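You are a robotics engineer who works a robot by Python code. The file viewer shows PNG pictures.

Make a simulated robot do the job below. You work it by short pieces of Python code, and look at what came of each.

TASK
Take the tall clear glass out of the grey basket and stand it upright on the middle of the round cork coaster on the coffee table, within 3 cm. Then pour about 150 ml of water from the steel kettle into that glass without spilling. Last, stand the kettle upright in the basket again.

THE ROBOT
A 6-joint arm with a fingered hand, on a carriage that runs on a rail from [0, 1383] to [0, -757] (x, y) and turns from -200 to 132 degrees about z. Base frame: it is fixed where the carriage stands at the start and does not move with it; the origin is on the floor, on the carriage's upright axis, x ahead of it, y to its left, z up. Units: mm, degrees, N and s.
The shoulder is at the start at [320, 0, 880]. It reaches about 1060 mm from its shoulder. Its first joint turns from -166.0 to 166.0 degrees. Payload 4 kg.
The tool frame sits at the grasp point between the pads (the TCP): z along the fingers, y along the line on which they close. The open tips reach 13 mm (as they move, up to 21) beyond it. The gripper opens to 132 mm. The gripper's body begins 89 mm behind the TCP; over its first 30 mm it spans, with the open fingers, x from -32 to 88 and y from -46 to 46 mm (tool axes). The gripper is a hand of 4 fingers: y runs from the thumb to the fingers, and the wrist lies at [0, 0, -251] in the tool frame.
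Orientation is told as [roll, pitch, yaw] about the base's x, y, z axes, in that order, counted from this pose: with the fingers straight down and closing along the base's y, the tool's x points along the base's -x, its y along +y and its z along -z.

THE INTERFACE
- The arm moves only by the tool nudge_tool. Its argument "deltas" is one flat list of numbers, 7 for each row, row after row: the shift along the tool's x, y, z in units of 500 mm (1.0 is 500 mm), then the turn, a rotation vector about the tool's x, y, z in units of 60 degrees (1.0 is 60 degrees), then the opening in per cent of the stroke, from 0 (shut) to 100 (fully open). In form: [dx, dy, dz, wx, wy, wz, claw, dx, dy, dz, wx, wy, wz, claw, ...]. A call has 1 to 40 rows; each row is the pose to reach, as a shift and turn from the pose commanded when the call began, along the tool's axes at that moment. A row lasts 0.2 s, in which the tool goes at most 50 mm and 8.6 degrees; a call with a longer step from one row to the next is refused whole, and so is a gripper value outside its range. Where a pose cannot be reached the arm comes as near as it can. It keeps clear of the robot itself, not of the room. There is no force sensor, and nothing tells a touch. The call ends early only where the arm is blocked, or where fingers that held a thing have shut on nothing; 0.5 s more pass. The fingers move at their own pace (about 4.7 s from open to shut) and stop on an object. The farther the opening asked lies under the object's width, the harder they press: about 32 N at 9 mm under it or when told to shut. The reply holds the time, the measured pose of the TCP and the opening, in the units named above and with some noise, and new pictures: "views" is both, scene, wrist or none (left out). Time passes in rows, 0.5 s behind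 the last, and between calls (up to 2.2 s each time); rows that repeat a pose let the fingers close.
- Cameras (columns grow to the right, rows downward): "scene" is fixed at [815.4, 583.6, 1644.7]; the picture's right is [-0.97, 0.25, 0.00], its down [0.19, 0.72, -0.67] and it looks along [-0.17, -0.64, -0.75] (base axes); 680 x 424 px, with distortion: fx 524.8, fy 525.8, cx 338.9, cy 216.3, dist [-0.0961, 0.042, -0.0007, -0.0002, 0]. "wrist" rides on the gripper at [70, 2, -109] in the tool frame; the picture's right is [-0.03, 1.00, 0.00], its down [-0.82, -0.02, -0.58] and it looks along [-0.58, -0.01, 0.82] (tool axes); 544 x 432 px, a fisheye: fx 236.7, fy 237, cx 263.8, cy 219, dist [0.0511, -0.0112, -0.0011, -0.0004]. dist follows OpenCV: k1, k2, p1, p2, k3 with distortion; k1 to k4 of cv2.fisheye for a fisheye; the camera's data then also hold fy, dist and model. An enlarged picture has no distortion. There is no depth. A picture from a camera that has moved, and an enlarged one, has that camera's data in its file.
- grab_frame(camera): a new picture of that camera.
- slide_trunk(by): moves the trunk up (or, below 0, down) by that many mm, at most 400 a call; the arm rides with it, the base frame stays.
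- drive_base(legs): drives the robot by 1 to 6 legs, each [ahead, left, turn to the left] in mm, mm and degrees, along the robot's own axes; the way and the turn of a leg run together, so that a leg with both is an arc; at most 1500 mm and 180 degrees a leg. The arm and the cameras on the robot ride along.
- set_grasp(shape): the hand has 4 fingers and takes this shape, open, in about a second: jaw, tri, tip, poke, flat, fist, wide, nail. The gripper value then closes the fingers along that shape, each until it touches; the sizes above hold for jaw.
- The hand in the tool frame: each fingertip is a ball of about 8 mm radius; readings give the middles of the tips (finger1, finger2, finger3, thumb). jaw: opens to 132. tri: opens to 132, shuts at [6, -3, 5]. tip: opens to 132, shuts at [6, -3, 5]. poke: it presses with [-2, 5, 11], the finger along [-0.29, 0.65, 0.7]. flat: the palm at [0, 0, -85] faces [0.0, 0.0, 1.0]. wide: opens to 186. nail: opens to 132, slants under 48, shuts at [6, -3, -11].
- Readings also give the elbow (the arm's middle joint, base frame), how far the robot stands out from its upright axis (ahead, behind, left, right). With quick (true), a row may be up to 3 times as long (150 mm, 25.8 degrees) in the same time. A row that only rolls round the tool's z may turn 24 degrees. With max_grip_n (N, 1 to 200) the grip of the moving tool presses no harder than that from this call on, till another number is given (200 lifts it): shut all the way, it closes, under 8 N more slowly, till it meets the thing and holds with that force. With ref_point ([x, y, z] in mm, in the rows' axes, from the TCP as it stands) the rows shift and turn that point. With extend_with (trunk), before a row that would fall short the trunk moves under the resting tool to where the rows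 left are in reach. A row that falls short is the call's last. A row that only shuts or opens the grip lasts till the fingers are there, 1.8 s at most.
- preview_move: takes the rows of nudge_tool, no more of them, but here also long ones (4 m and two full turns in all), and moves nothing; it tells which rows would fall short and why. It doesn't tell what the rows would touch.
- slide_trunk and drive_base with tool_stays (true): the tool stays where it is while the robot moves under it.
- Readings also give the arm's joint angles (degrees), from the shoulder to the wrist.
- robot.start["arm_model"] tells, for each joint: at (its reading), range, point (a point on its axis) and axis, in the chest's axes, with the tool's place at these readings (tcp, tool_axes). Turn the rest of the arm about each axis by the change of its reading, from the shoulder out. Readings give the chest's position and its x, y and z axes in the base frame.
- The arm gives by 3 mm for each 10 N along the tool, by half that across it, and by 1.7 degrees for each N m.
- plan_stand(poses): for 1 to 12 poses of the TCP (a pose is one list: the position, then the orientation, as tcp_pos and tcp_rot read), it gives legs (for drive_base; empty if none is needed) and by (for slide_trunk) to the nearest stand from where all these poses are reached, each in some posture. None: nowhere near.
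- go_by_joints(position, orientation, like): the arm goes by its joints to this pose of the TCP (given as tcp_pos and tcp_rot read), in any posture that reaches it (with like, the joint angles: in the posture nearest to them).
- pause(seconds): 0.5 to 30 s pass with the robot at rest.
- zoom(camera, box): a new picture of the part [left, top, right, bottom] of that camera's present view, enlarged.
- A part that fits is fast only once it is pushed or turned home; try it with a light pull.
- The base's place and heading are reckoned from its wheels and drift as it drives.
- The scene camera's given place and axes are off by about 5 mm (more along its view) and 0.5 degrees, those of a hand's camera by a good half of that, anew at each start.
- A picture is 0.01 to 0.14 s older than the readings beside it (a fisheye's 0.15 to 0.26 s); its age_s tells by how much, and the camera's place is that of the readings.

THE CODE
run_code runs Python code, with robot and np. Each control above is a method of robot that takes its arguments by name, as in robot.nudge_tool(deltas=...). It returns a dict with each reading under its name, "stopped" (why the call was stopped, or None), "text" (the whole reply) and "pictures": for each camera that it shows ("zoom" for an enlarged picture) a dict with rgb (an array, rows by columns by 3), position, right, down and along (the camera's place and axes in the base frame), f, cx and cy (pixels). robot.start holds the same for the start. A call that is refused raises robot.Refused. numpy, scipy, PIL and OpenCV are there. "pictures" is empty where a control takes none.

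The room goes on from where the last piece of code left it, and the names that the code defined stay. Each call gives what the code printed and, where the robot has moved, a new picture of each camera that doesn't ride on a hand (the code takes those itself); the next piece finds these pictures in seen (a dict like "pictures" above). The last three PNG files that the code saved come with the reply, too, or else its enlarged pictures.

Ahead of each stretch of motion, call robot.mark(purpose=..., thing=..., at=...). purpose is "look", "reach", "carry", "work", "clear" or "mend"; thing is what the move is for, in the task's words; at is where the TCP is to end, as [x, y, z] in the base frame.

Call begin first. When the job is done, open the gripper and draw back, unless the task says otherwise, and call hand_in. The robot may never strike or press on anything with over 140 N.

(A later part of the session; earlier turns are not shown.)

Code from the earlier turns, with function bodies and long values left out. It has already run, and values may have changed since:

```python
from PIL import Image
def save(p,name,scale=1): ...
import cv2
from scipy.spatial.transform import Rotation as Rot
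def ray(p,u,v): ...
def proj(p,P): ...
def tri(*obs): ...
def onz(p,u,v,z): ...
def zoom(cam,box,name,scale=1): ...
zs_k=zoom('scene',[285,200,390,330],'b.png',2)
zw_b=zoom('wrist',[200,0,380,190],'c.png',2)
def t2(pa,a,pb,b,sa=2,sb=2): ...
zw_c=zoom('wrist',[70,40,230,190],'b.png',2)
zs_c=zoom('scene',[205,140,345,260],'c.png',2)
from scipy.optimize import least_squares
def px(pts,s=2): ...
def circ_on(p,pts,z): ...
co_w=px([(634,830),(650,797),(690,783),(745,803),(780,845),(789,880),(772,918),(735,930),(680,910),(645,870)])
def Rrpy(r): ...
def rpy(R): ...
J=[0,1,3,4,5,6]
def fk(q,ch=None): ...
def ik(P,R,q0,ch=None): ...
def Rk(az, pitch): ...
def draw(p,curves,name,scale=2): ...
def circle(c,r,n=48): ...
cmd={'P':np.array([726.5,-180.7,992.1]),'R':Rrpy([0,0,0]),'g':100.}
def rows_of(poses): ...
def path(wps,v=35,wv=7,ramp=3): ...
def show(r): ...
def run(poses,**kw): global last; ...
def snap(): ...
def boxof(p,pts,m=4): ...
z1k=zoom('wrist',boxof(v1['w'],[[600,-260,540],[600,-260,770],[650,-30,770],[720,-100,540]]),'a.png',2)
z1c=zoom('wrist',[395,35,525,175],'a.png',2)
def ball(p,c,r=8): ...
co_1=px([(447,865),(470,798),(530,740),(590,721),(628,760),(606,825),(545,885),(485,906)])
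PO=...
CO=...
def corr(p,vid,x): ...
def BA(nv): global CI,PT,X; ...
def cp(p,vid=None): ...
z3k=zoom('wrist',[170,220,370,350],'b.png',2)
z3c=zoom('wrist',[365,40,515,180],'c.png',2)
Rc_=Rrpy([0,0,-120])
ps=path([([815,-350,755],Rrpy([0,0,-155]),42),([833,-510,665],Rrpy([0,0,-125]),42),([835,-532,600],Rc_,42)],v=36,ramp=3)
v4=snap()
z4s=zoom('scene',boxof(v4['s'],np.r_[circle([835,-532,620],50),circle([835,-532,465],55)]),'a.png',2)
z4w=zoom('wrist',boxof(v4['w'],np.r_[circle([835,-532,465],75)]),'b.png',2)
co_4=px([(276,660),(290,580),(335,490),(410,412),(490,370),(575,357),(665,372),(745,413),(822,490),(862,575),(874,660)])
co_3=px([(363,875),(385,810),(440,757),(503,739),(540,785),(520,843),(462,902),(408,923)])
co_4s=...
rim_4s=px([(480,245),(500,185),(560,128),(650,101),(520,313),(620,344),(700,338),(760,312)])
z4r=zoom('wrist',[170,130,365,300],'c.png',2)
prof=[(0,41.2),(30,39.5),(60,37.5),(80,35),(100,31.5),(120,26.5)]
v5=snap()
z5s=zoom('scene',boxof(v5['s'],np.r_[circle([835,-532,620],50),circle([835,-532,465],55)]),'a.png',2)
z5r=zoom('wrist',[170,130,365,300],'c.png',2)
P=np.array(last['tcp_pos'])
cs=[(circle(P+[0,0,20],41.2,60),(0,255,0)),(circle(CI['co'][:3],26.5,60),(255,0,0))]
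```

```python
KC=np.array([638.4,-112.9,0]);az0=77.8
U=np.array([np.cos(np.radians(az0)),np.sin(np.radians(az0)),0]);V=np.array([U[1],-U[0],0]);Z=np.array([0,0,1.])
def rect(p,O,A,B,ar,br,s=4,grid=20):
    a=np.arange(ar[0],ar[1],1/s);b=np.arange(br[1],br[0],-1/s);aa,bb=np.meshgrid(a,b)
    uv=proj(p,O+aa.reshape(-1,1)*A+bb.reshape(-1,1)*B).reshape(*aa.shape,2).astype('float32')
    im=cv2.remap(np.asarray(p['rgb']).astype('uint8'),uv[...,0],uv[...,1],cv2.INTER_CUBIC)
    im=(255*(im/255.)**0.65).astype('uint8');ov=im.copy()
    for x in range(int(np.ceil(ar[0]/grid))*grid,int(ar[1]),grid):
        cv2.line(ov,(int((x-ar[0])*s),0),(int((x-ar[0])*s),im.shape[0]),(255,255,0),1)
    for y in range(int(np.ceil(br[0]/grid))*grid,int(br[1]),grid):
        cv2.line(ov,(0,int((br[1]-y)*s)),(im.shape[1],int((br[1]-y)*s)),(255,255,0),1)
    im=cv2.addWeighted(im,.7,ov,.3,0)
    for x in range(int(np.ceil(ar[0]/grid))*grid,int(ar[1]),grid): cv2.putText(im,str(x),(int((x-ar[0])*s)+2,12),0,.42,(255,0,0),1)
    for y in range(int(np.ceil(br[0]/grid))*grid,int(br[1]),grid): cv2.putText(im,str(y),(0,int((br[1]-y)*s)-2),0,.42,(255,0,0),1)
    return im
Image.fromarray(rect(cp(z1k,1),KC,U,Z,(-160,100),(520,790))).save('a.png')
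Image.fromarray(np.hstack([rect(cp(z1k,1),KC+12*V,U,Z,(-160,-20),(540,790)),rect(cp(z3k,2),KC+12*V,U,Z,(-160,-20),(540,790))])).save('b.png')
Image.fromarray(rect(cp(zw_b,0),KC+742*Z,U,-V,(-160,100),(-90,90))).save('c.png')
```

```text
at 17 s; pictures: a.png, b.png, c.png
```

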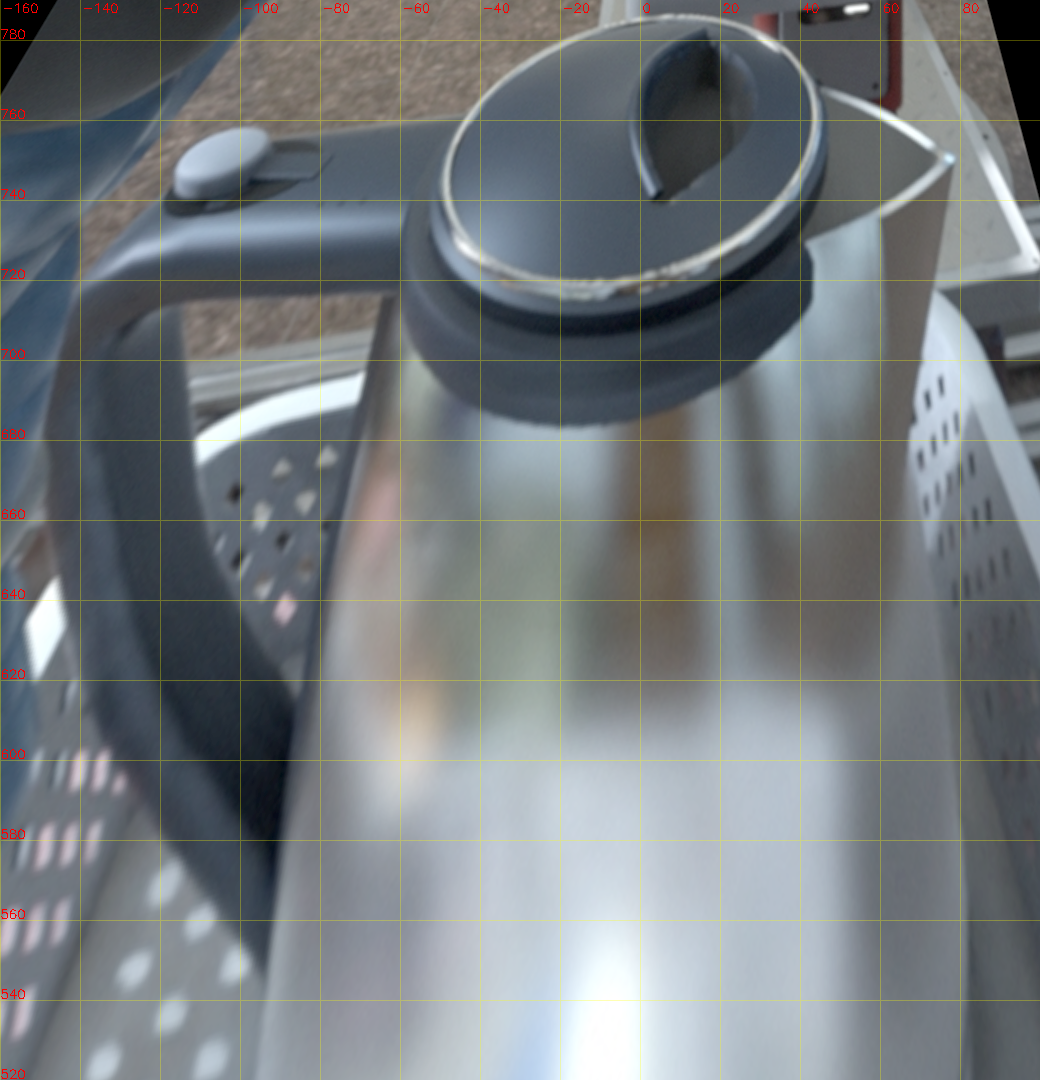

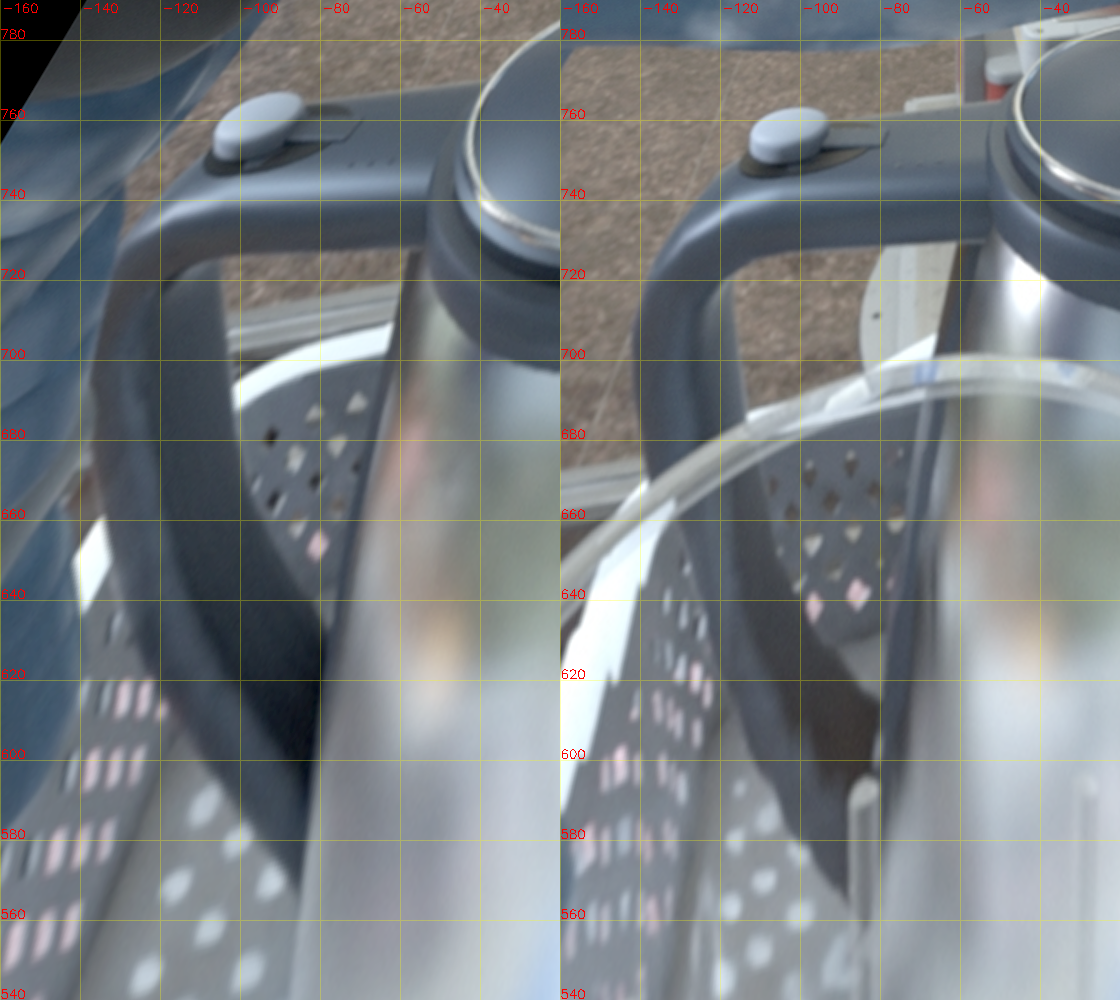

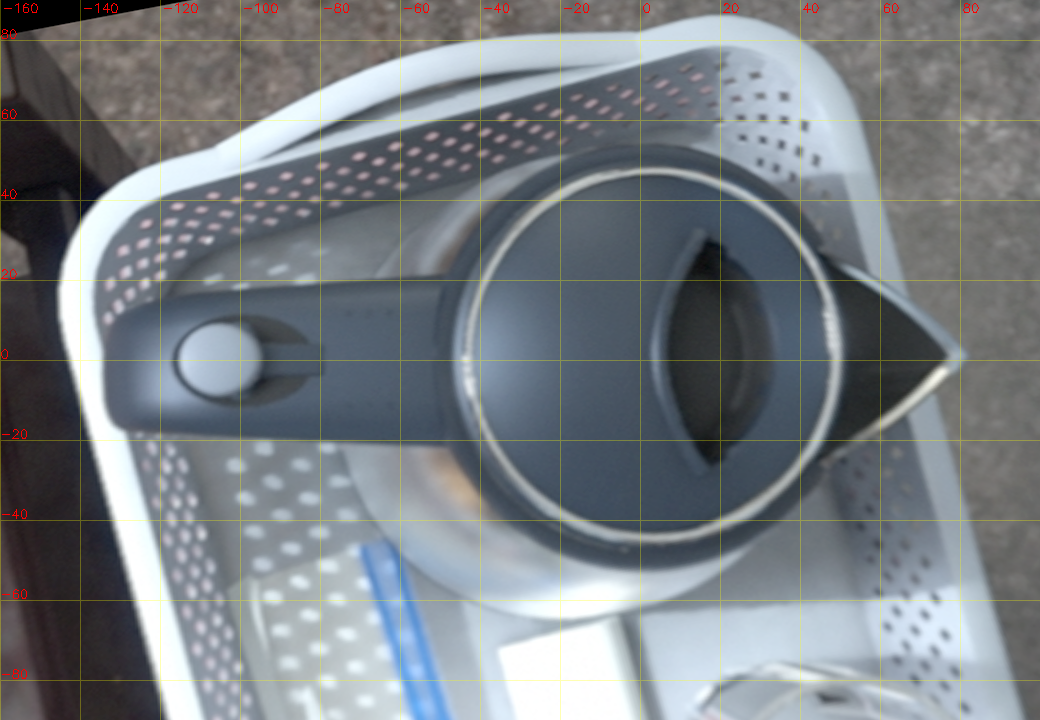

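```python
def K(u,z,v=0): return KC+u*U+v*V+z*Z
def chk(ps):
    q=np.array(last['joint angles'])[J];out=[]
    for P,R,g in ps:
        q,e=ik(np.array(P,float),R,q);out.append(np.r_[q,e])
    out=np.array(out);print('min',out.min(0).round(0),'max',out.max(0).round(0),'step',np.abs(np.diff(out,axis=0)).max(0).round(1));return out
robot.mark(purpose='clear',thing='tall clear glass',at=[835,-536.5,565])
run([(cmd['P'],Rc_,72)],max_grip_n=200)
ps=path([([832,-534,635],Rc_,72),([725,-450,735],Rk(68,58),66),(K(-195,738),Rk(az0,15),60)],v=36,wv=6.5,ramp=2)
print(len(ps));chk(ps);print(robot.preview_move(deltas=rows_of(ps))['text'])
assert last['gripper_width']>88
robot.mark(purpose='reach',thing='steel kettle',at=[625,-176,719])
run(ps);v6=snap()
z6k=zoom('wrist',boxof(v6['w'],[K(-140,590,60),K(-140,590,-60),K(-60,780,60),K(-60,780,-60)]),'b.png',2)
GB=[205,163,270,228]
zg_empty=zoom('scene',GB,'a.png',2)
```

```text
{'stopped': None, 'time': 18.7, 'tcp_pos': [835.4, -534.4, 564.0], 'tcp_rot': [-0.1, -0.1, -120.1], 'gripper_width': 91.9, 'fingertips': [[17.8, 54.2, 5.4], [-17.5, 54.9, 4.3], [-17.3, -54.6, 4.8], [18.5, -54.8, 4.9]], 'joint angles': [46.1, 69.0, 0.0, 55.2, -0.1, 55.9, -15.9], 'chest position': [319.3, -0.0, 879.6]}
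16
min [ 46.  48.  56.  -0.  56. -73.   0.] max [ 67.  68.  97.  34. 100. -16.   0.] step [2.4 3.5 5.  6.4 4.5 6.6 0. ]
every row is in reach
fingertips at the last pose, as now bent (base frame): [[653.0, -306.0, 754.0], [651.0, -315.0, 719.0], [543.0, -292.0, 719.0], [545.0, -283.0, 754.0]]
{'stopped': None, 'time': 22.4, 'tcp_pos': [597.3, -303.5, 738.5], 'tcp_rot': [-0.5, 75.0, -102.5], 'gripper_width': 79.0, 'fingertips': [[17.7, 46.4, 6.5], [-18.7, 46.0, 5.7], [-18.7, -47.0, 5.2], [17.5, -48.2, 4.3]], 'joint angles': [67.3, 52.4, 0.0, 97.1, 34.0, 100.4, -72.8], 'chest position': [319.3, -0.0, 879.6]}
b.png (544, 544, 3) 558.9 275.6 438.7
a.png (423, 680, 3) 3400.2 1000.4 346.9
at 22 s; pictures: scene, w.png, b.png, a.png
```

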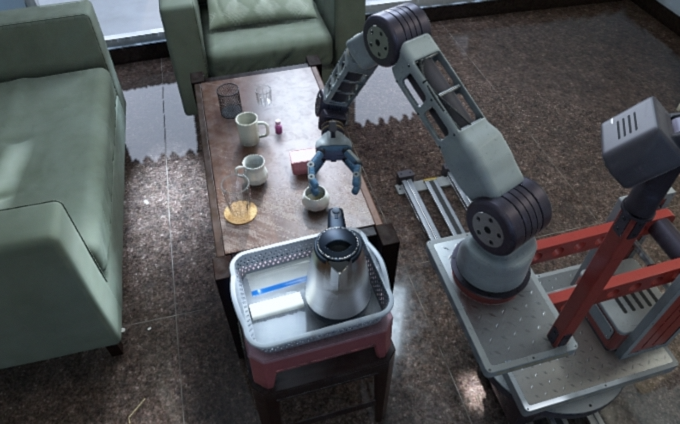

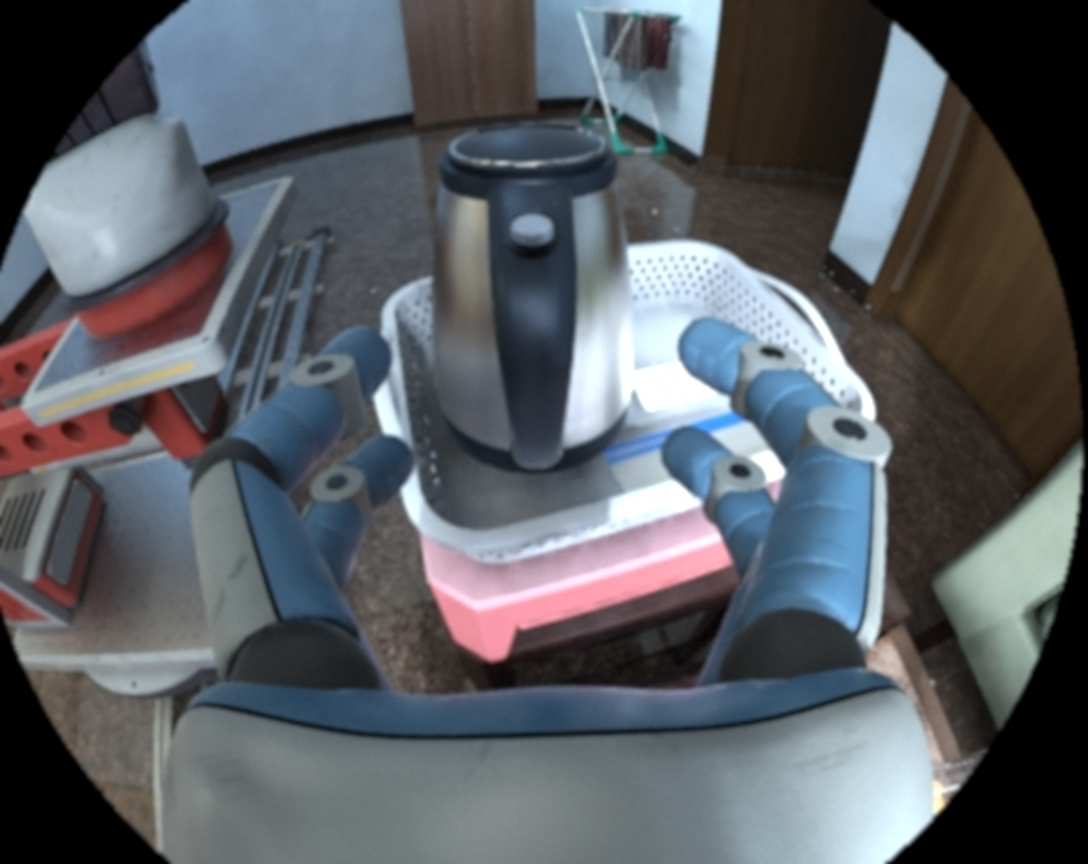

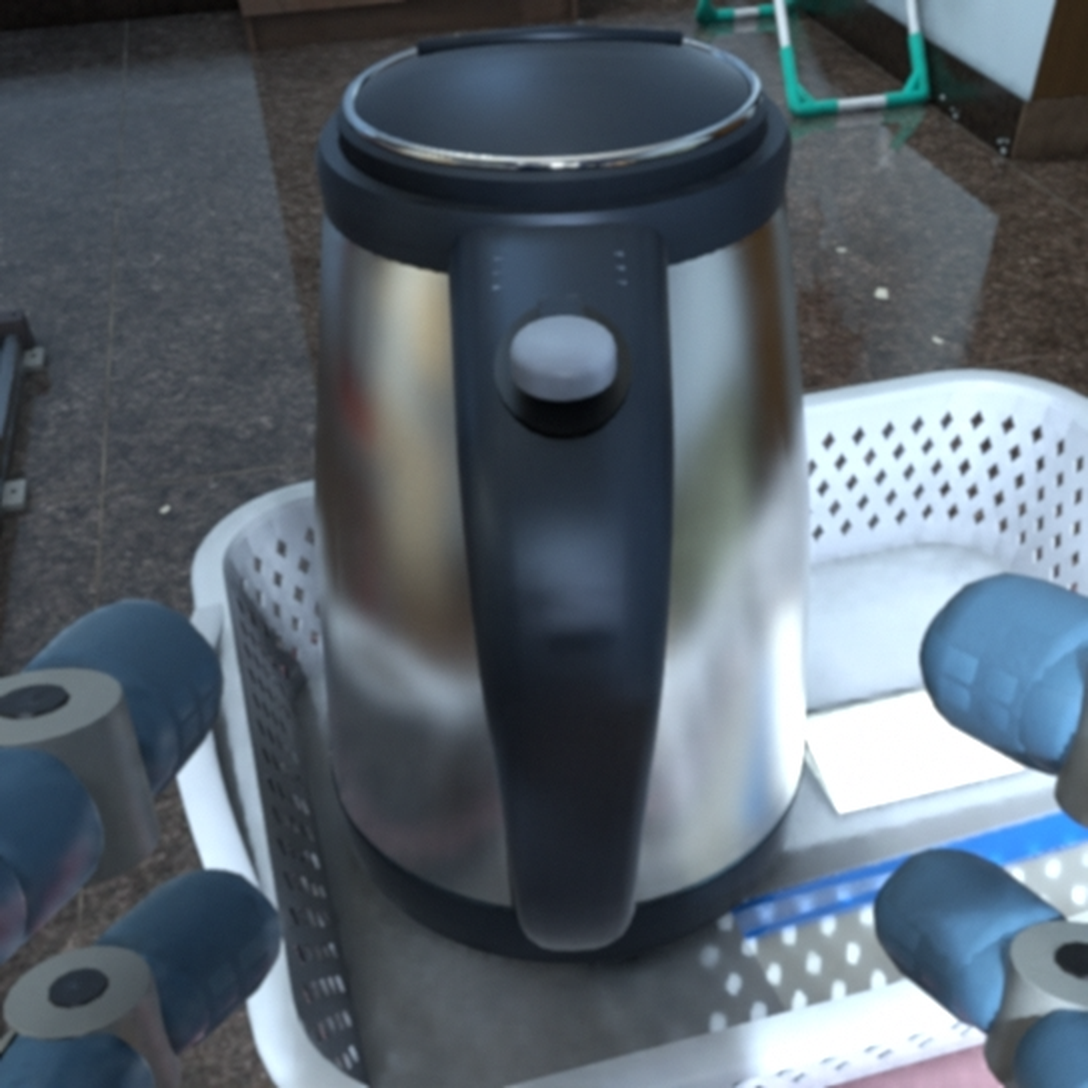

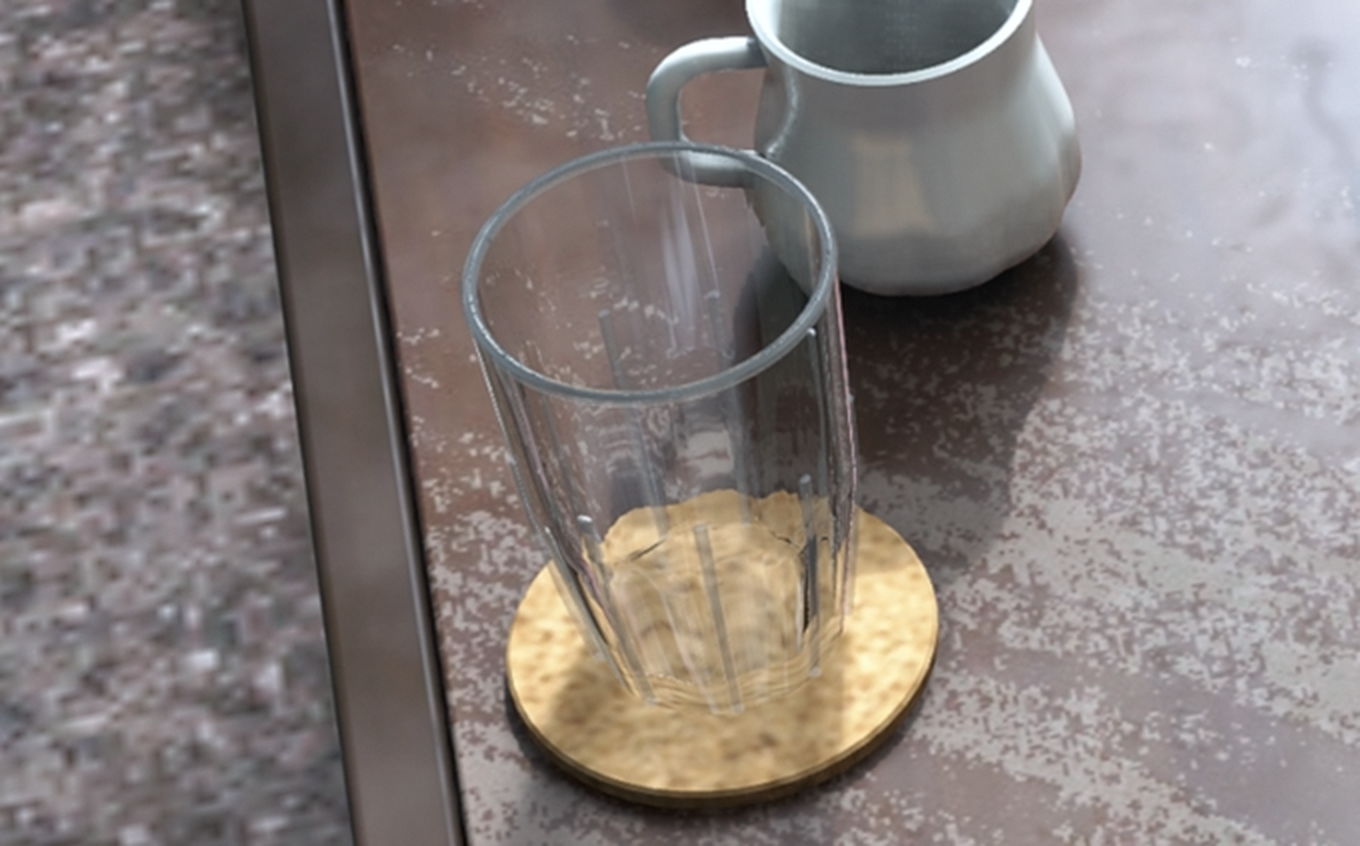

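```python
PO['knob'].append((z6k,4,(563,347)))
PO['w3'].append((z6k,4,(838,811)))
lidobs=CO.pop('lid')
BA(5)
print('knob in K',(PT['knob']-KC)@np.c_[U,V,Z],'spout',(PT['spout']-KC)@np.c_[U,V,Z])
def inK(P): return ((np.array(P)-KC)@np.c_[U,V,Z]).round(1)
# dots on the top bar
for a,b in [((619,253),(700,802)),((621,268),(718,802)),((622,282),(736,803))]:
    P,e=tri((cp(z6k,4),*px(a)),(cp(z1k,1),*px(b)));print('dot',inK(P),e)
# collar lower edge and base seam
def fitc(obs,c0):
    Rr=[(p['position'],np.array([ray(p,*q)[1] for q in px(uv)])) for p,uv in obs]
    def f(c):
        return np.concatenate([np.linalg.norm((o+D*((c[2]-o[2])/D[:,2])[:,None])[:,:2]-c[:2],axis=1)-c[3] for o,D in Rr])
    o=least_squares(f,c0);return o.x,o.fun.std()
c,e=fitc([(cp(z6k,4),[(330,220),(370,250),(440,271),(675,264),(740,241),(780,205)]),(cp(z1k,1),[(262,662),(320,630),(440,611),(530,628),(600,672)]),(cp(z3k,2),[(100,510),(200,494),(320,510),(400,548)])],[638,-113,730,53]);print('collar',inK(c[:3]),c[3],e)
c,e=fitc([(cp(z6k,4),[(345,810),(400,868),(505,904),(645,901),(730,865),(790,805)]),(cp(z1k,1),[(330,195),(410,184),(500,203),(570,250),(200,295)]),(cp(zs_k,'s'),[(469,600),(490,682),(560,750),(680,776),(800,745),(875,680),(897,600)])],[638,-113,565,79]);print('seam',inK(c[:3]),c[3],e)
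Image.fromarray(rect(cp(z6k,4),KC+738*Z,U,-V,(-150,-20),(-60,60),s=6,grid=10)).save('c.png')
Image.fromarray(np.vstack([rect(cp(z1k,1),KC+18*V,U,Z,(-150,-20),(685,770),s=6,grid=10),rect(cp(z3k,2),KC+18*V,U,Z,(-150,-20),(685,770),s=6,grid=10)])).save('b.png')
z6s=zoom('scene',[295,125,375,205],'a.png',2)
```

```text
rms 0.71 [ 5.27  1.03  2.51 -0.13  0.11 -0.03 -2.52  2.72 -4.54  0.27  0.03  0.26
 -0.11 -0.3   0.1  -0.07  0.04  0.01  0.25 -0.93  0.67 -0.23 -0.07  0.12
 -0.56  0.98 -0.53  0.16  0.07 -0.18  0.19  0.45 -0.09  0.05 -0.02 -0.
  0.19 -0.28 -0.2  -0.05 -0.01 -0.04]
spout [655.1 -36.7 752.2] [0.7 0.7 1.1]
knob [ 616.4 -215.5  751.4] [0.6 0.6 0.8]
blue [ 843.2 -167.8  545.2] [0.7 0.7 1.9]
w1 [ 855.8 -145.9  545.9] [0.7 0.7 1.8]
w2 [853.8 -98.2 549.2] [0.7 0.7 1.8]
w3 [ 726.5 -151.5  547.1] [0.6 0.6 1.1]
tc [ 900.6 -393.6  455. ] [0.7 1.3 2.4]
mug [ 767.  -671.9  538.2] [0.9 2.3 2.2]
rim [783.1 -62.9 664.8  41.3] [0.5 0.5 0.9 0.2]
co [ 834.9 -536.9  466.5   50. ] [0.6 0.9 1.6 0.2]
knob in K [-1.04945628e+02  1.95548502e-01  7.51444387e+02] spout [7.80104604e+01 2.37904372e-01 7.52233262e+02]
dot [-63.1  11.  750. ] [0.4, 0.4]
dot [-67.7  11.1 749.3] [0.5, 0.5]
dot [-72.4  11.  748.8] [0.6, 0.6]
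collar [ -0.8  -0.8 741.2] 51.98687946579674 1.03642081303683
seam [ 1.000e-01 -2.000e-01  5.737e+02] 80.90838826338079 0.7763103637780671
a.png (423, 680, 3) 2772.0 360.3 482.9
at 22 s; pictures: c.png, b.png, a.png
```

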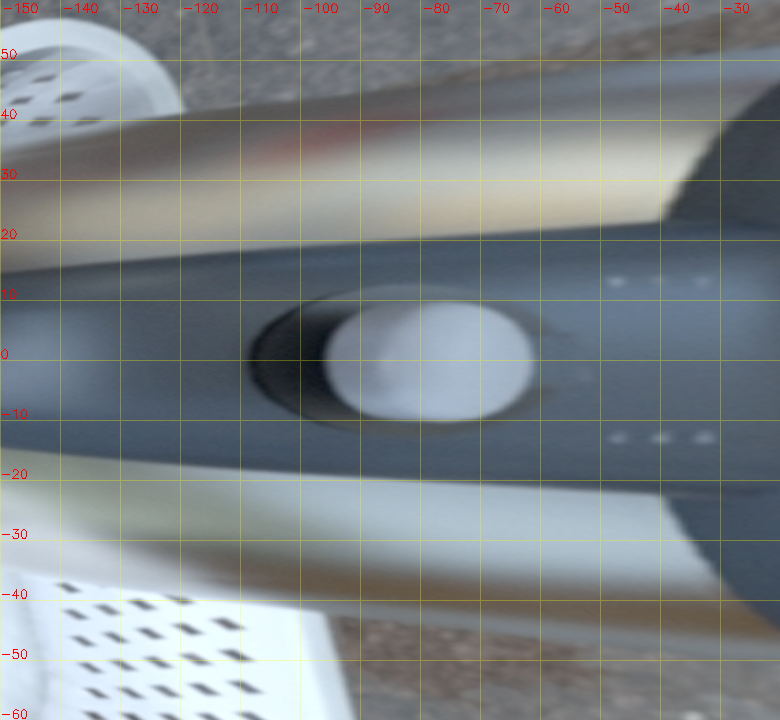

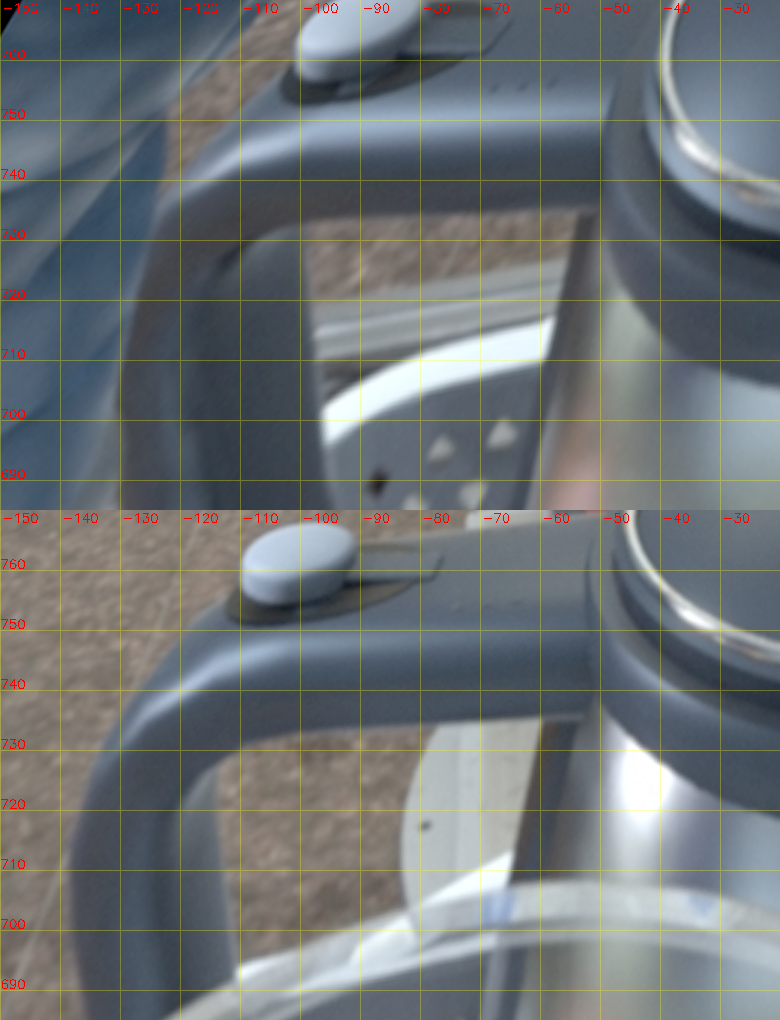

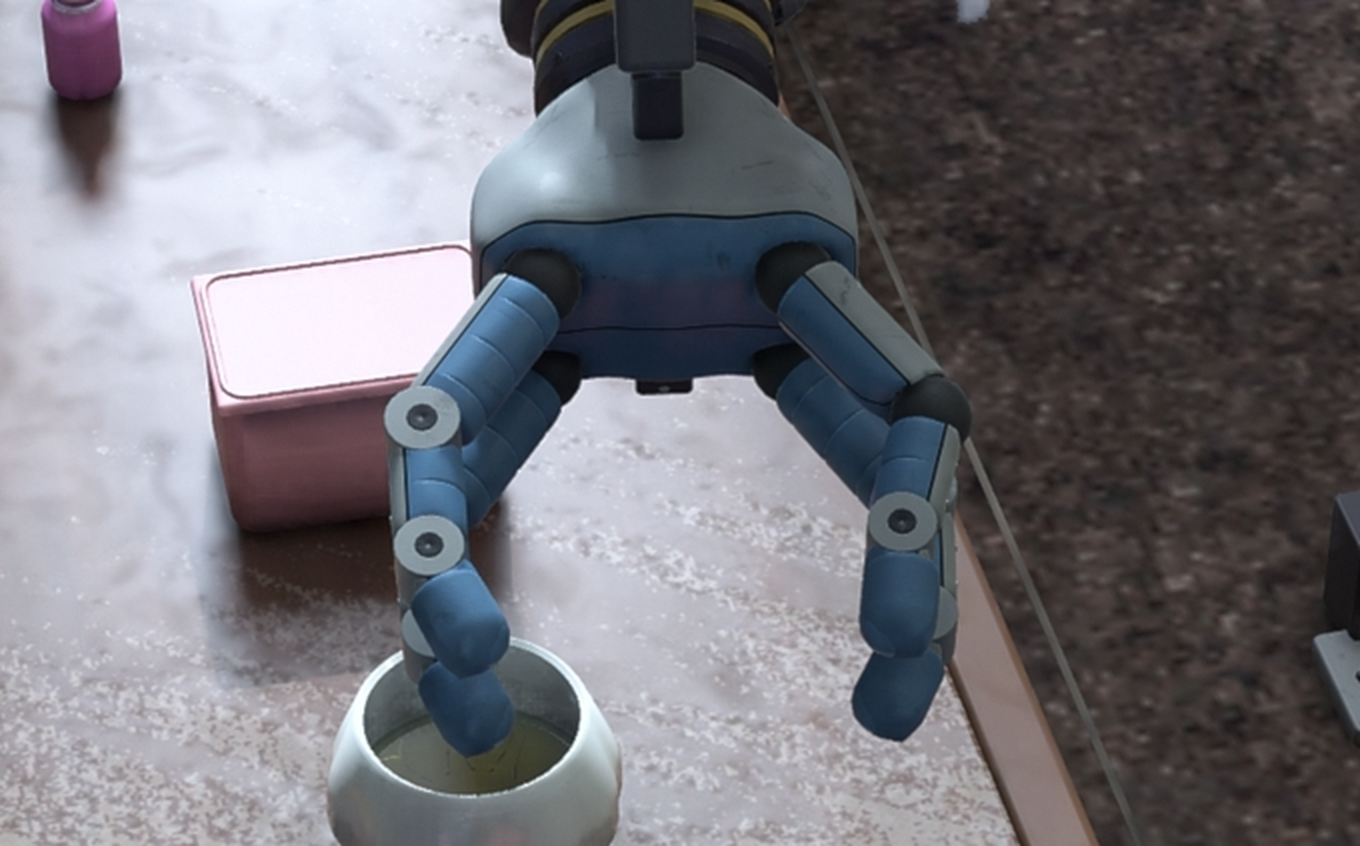

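```python
Rg=Rk(az0,0);Pg=K(-65.5,719)
ps=path([(K(-125,724),Rk(az0,4),52),(Pg,Rg,47)],v=18,wv=4,ramp=2)
print(len(ps));chk(ps)
robot.mark(purpose='reach',thing='steel kettle',at=[float(x) for x in Pg])
run(ps);v7=snap()
def tipsK():
    P=np.array(last['tcp_pos']);R=Rrpy(last['tcp_rot']);return inK(np.array(last['fingertips'])@R.T+P)
def err():
    P=np.array(last['tcp_pos']);R=Rrpy(last['tcp_rot']);print('pos err (tool)',(cmd['R'].T@(P-cmd['P'])).round(1),'rot err',np.degrees(Rot.from_matrix(cmd['R'].T@R).as_rotvec()).round(2))
print(tipsK());err()
z7w=zoom('wrist',[150,70,390,300],'b.png',2)
z7s=zoom('scene',[300,190,378,270],'a.png',2)
```

```text
10
min [ 59.  53.  98.  35.  99. -82.   0.] max [ 67.  57. 112.  44. 101. -73.   0.] step [1.2 0.9 2.  1.2 0.7 1.2 0. ]
{'stopped': None, 'time': 24.8, 'tcp_pos': [624.5, -175.8, 718.9], 'tcp_rot': [101.7, 89.8, -0.3], 'gripper_width': 62.2, 'fingertips': [[18.0, 39.7, 5.5], [-18.2, 38.6, 4.7], [-18.5, -39.2, 5.4], [18.8, -38.8, 4.7]], 'joint angles': [59.1, 56.8, 0.0, 111.6, 43.5, 98.5, -82.2], 'chest position': [319.3, -0.0, 879.6]}
[[-58.8  39.3 737. ]
 [-59.6  38.4 700.8]
 [-59.1 -39.4 700.3]
 [-59.9 -39.2 737.6]]
pos err (tool) [-0.1 -0.3  1.1] rot err [ 0.2   0.04 -0.2 ]
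b.png (544, 544, 3) 431.9 255.0 358.6
a.png (423, 680, 3) 2778.0 339.4 138.9
at 25 s; pictures: scene, w.png, b.png, a.png
```

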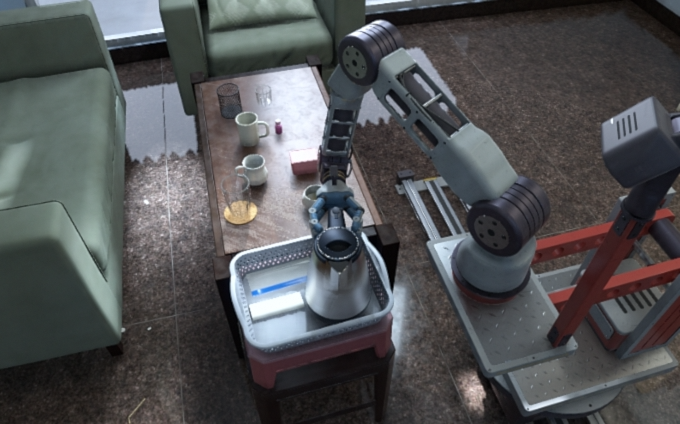

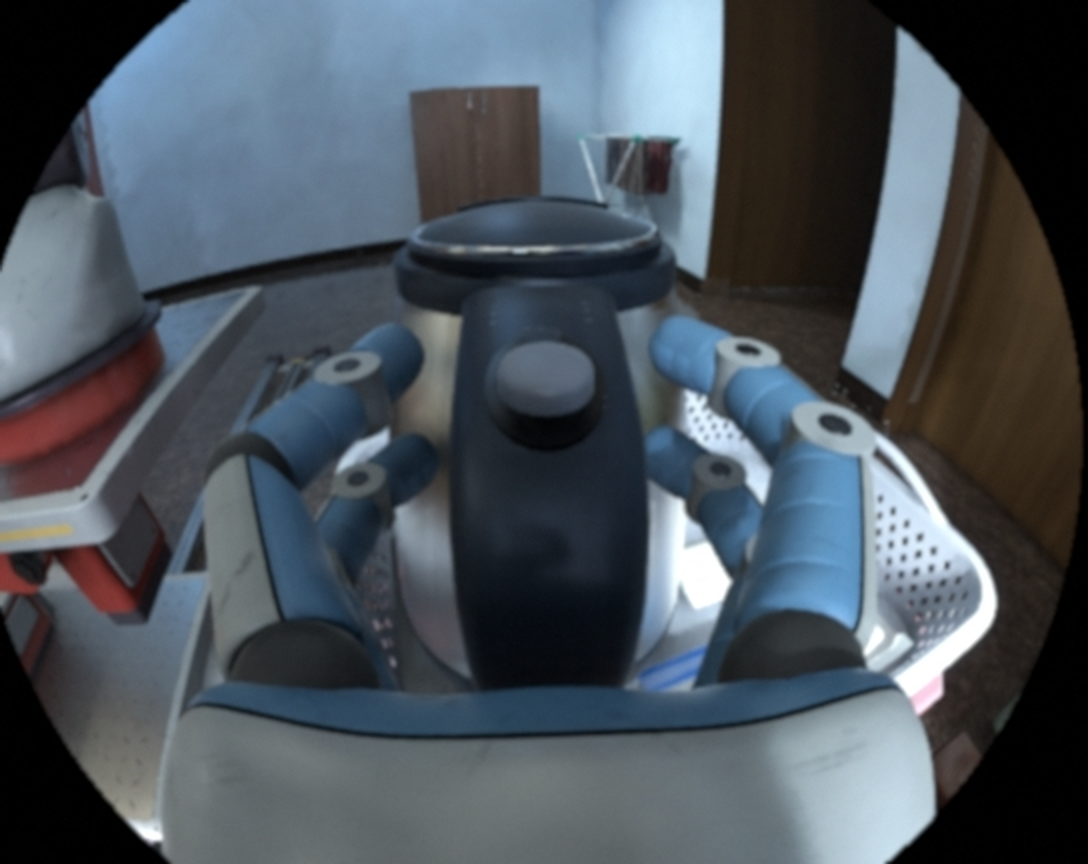

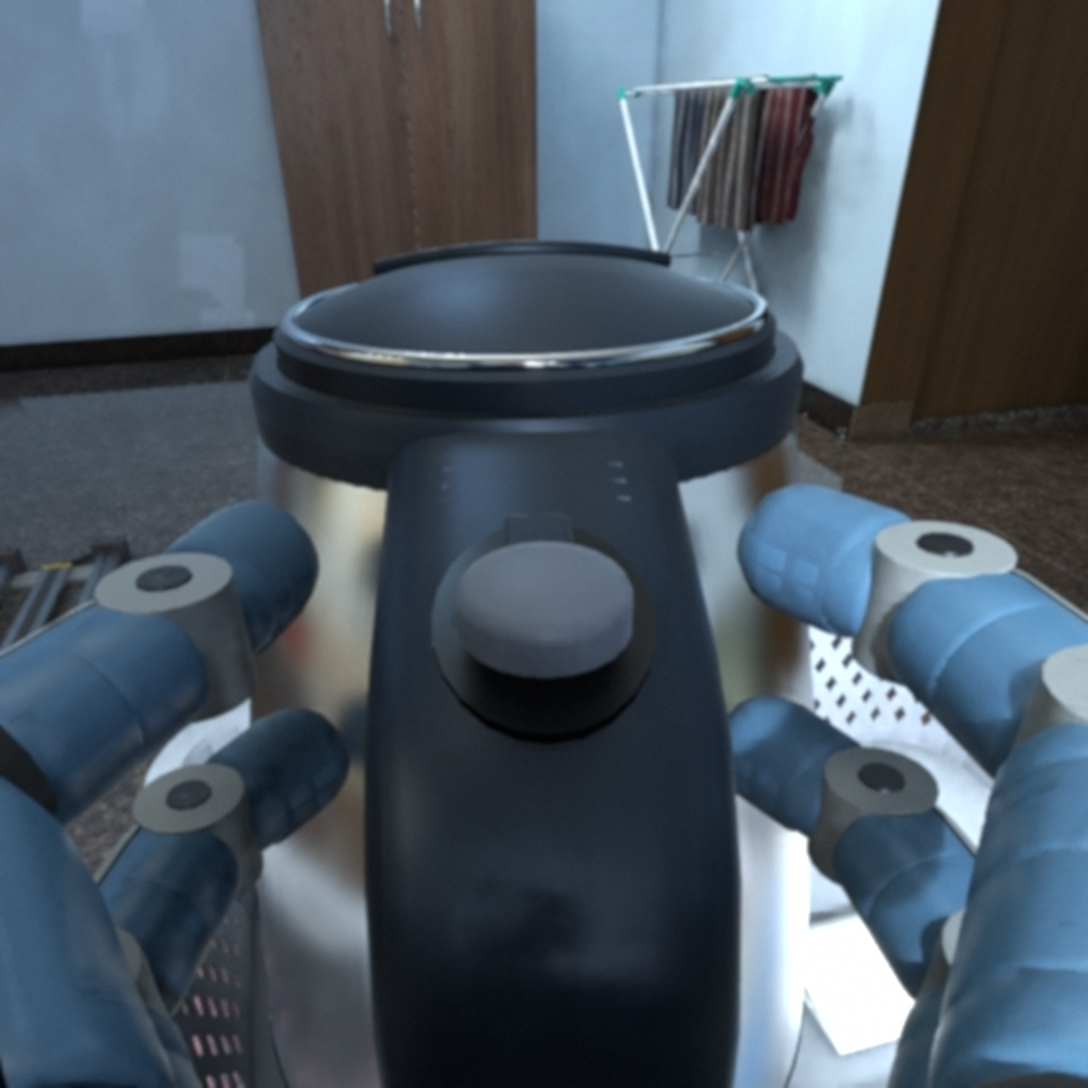

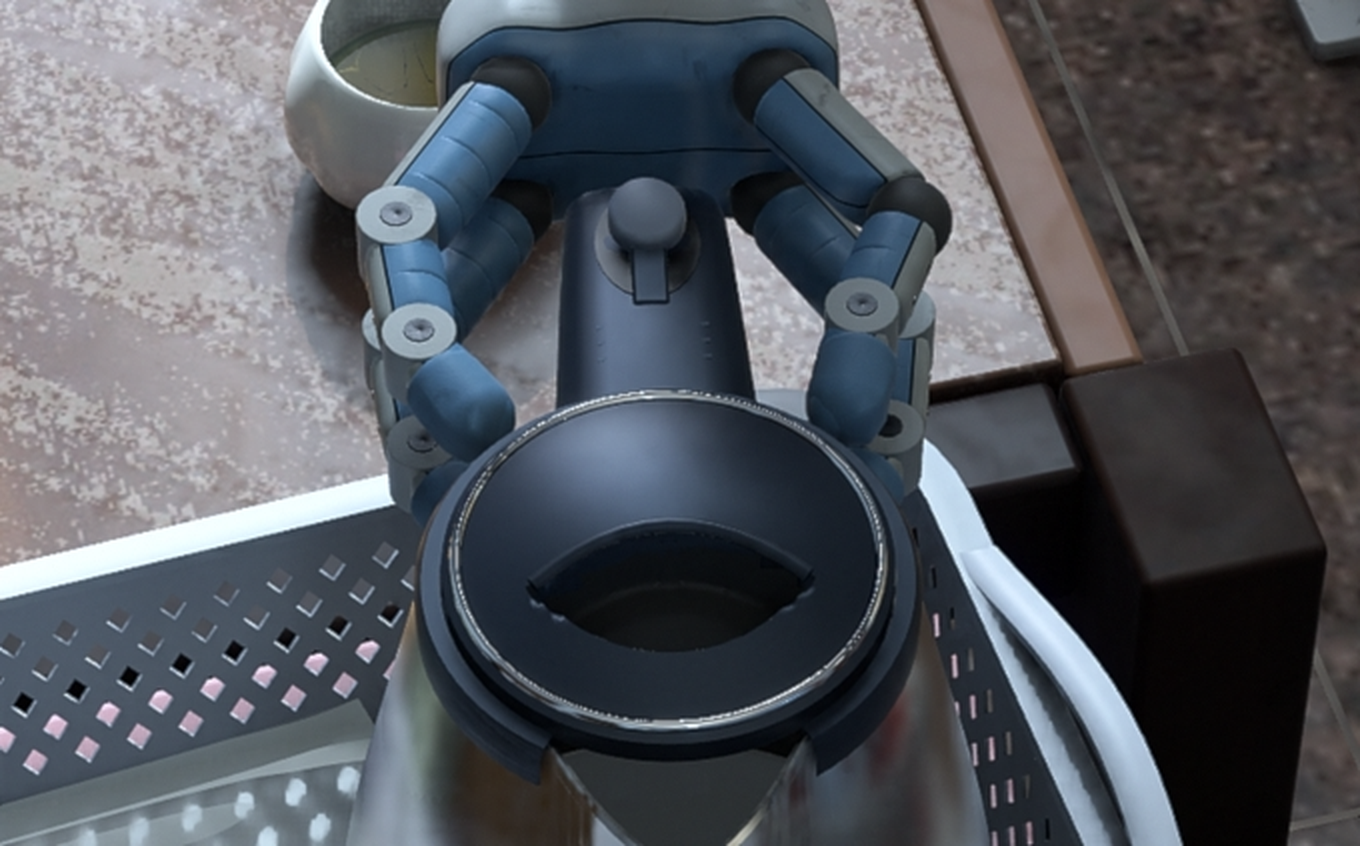

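```python
P,e=tri((cp(z7w),*px((545,590))),(cp(z6k,4),*px((563,347))),(cp(z7s,'s'),*px((648,210))));print(inK(P),e)
P2,e=tri((cp(z7w),*px((621,481))),(cp(z6k,4),*px((621,268))),(cp(z1k,1),*px((718,802))));print(inK(P2),e)
assert abs(P[2]-751.4)<2.5 and abs(P2[2]-749.3)<2.5
run([(Pg,Rg,0)]*4,max_grip_n=200);v8=snap()
print(tipsK());err()
z8w=zoom('wrist',[150,70,390,300],'b.png',2)
z8s=zoom('scene',[300,190,378,270],'a.png',2)
```

```text
[-1.051e+02  5.000e-01  7.512e+02] [1.3, 0.7, 0.8]
[-68.   11.7 748.8] [1.6, 0.3, 1.3]
{'stopped': None, 'time': 26.9, 'tcp_pos': [624.4, -177.2, 718.2], 'tcp_rot': [12.2, 89.0, -89.9], 'gripper_width': 34.6, 'fingertips': [[18.9, 24.8, 5.3], [-18.3, 21.8, 2.2], [-16.9, -18.8, 1.4], [17.8, -22.8, 3.6]], 'joint angles': [59.2, 56.3, 0.0, 111.7, 43.4, 97.8, -82.0], 'chest position': [319.3, -0.1, 879.6]}
[[-60.1  24.6 737.1]
 [-63.9  21.8 699.9]
 [-64.7 -18.8 701.2]
 [-61.9 -23.  735.9]]
pos err (tool) [-0.8 -0.1 -0.3] rot err [ 0.1  -0.98 -0.21]
b.png (544, 544, 3) 431.9 255.0 358.6
a.png (423, 680, 3) 2778.0 339.4 138.9
at 27 s; pictures: scene, w.png, b.png, a.png
```

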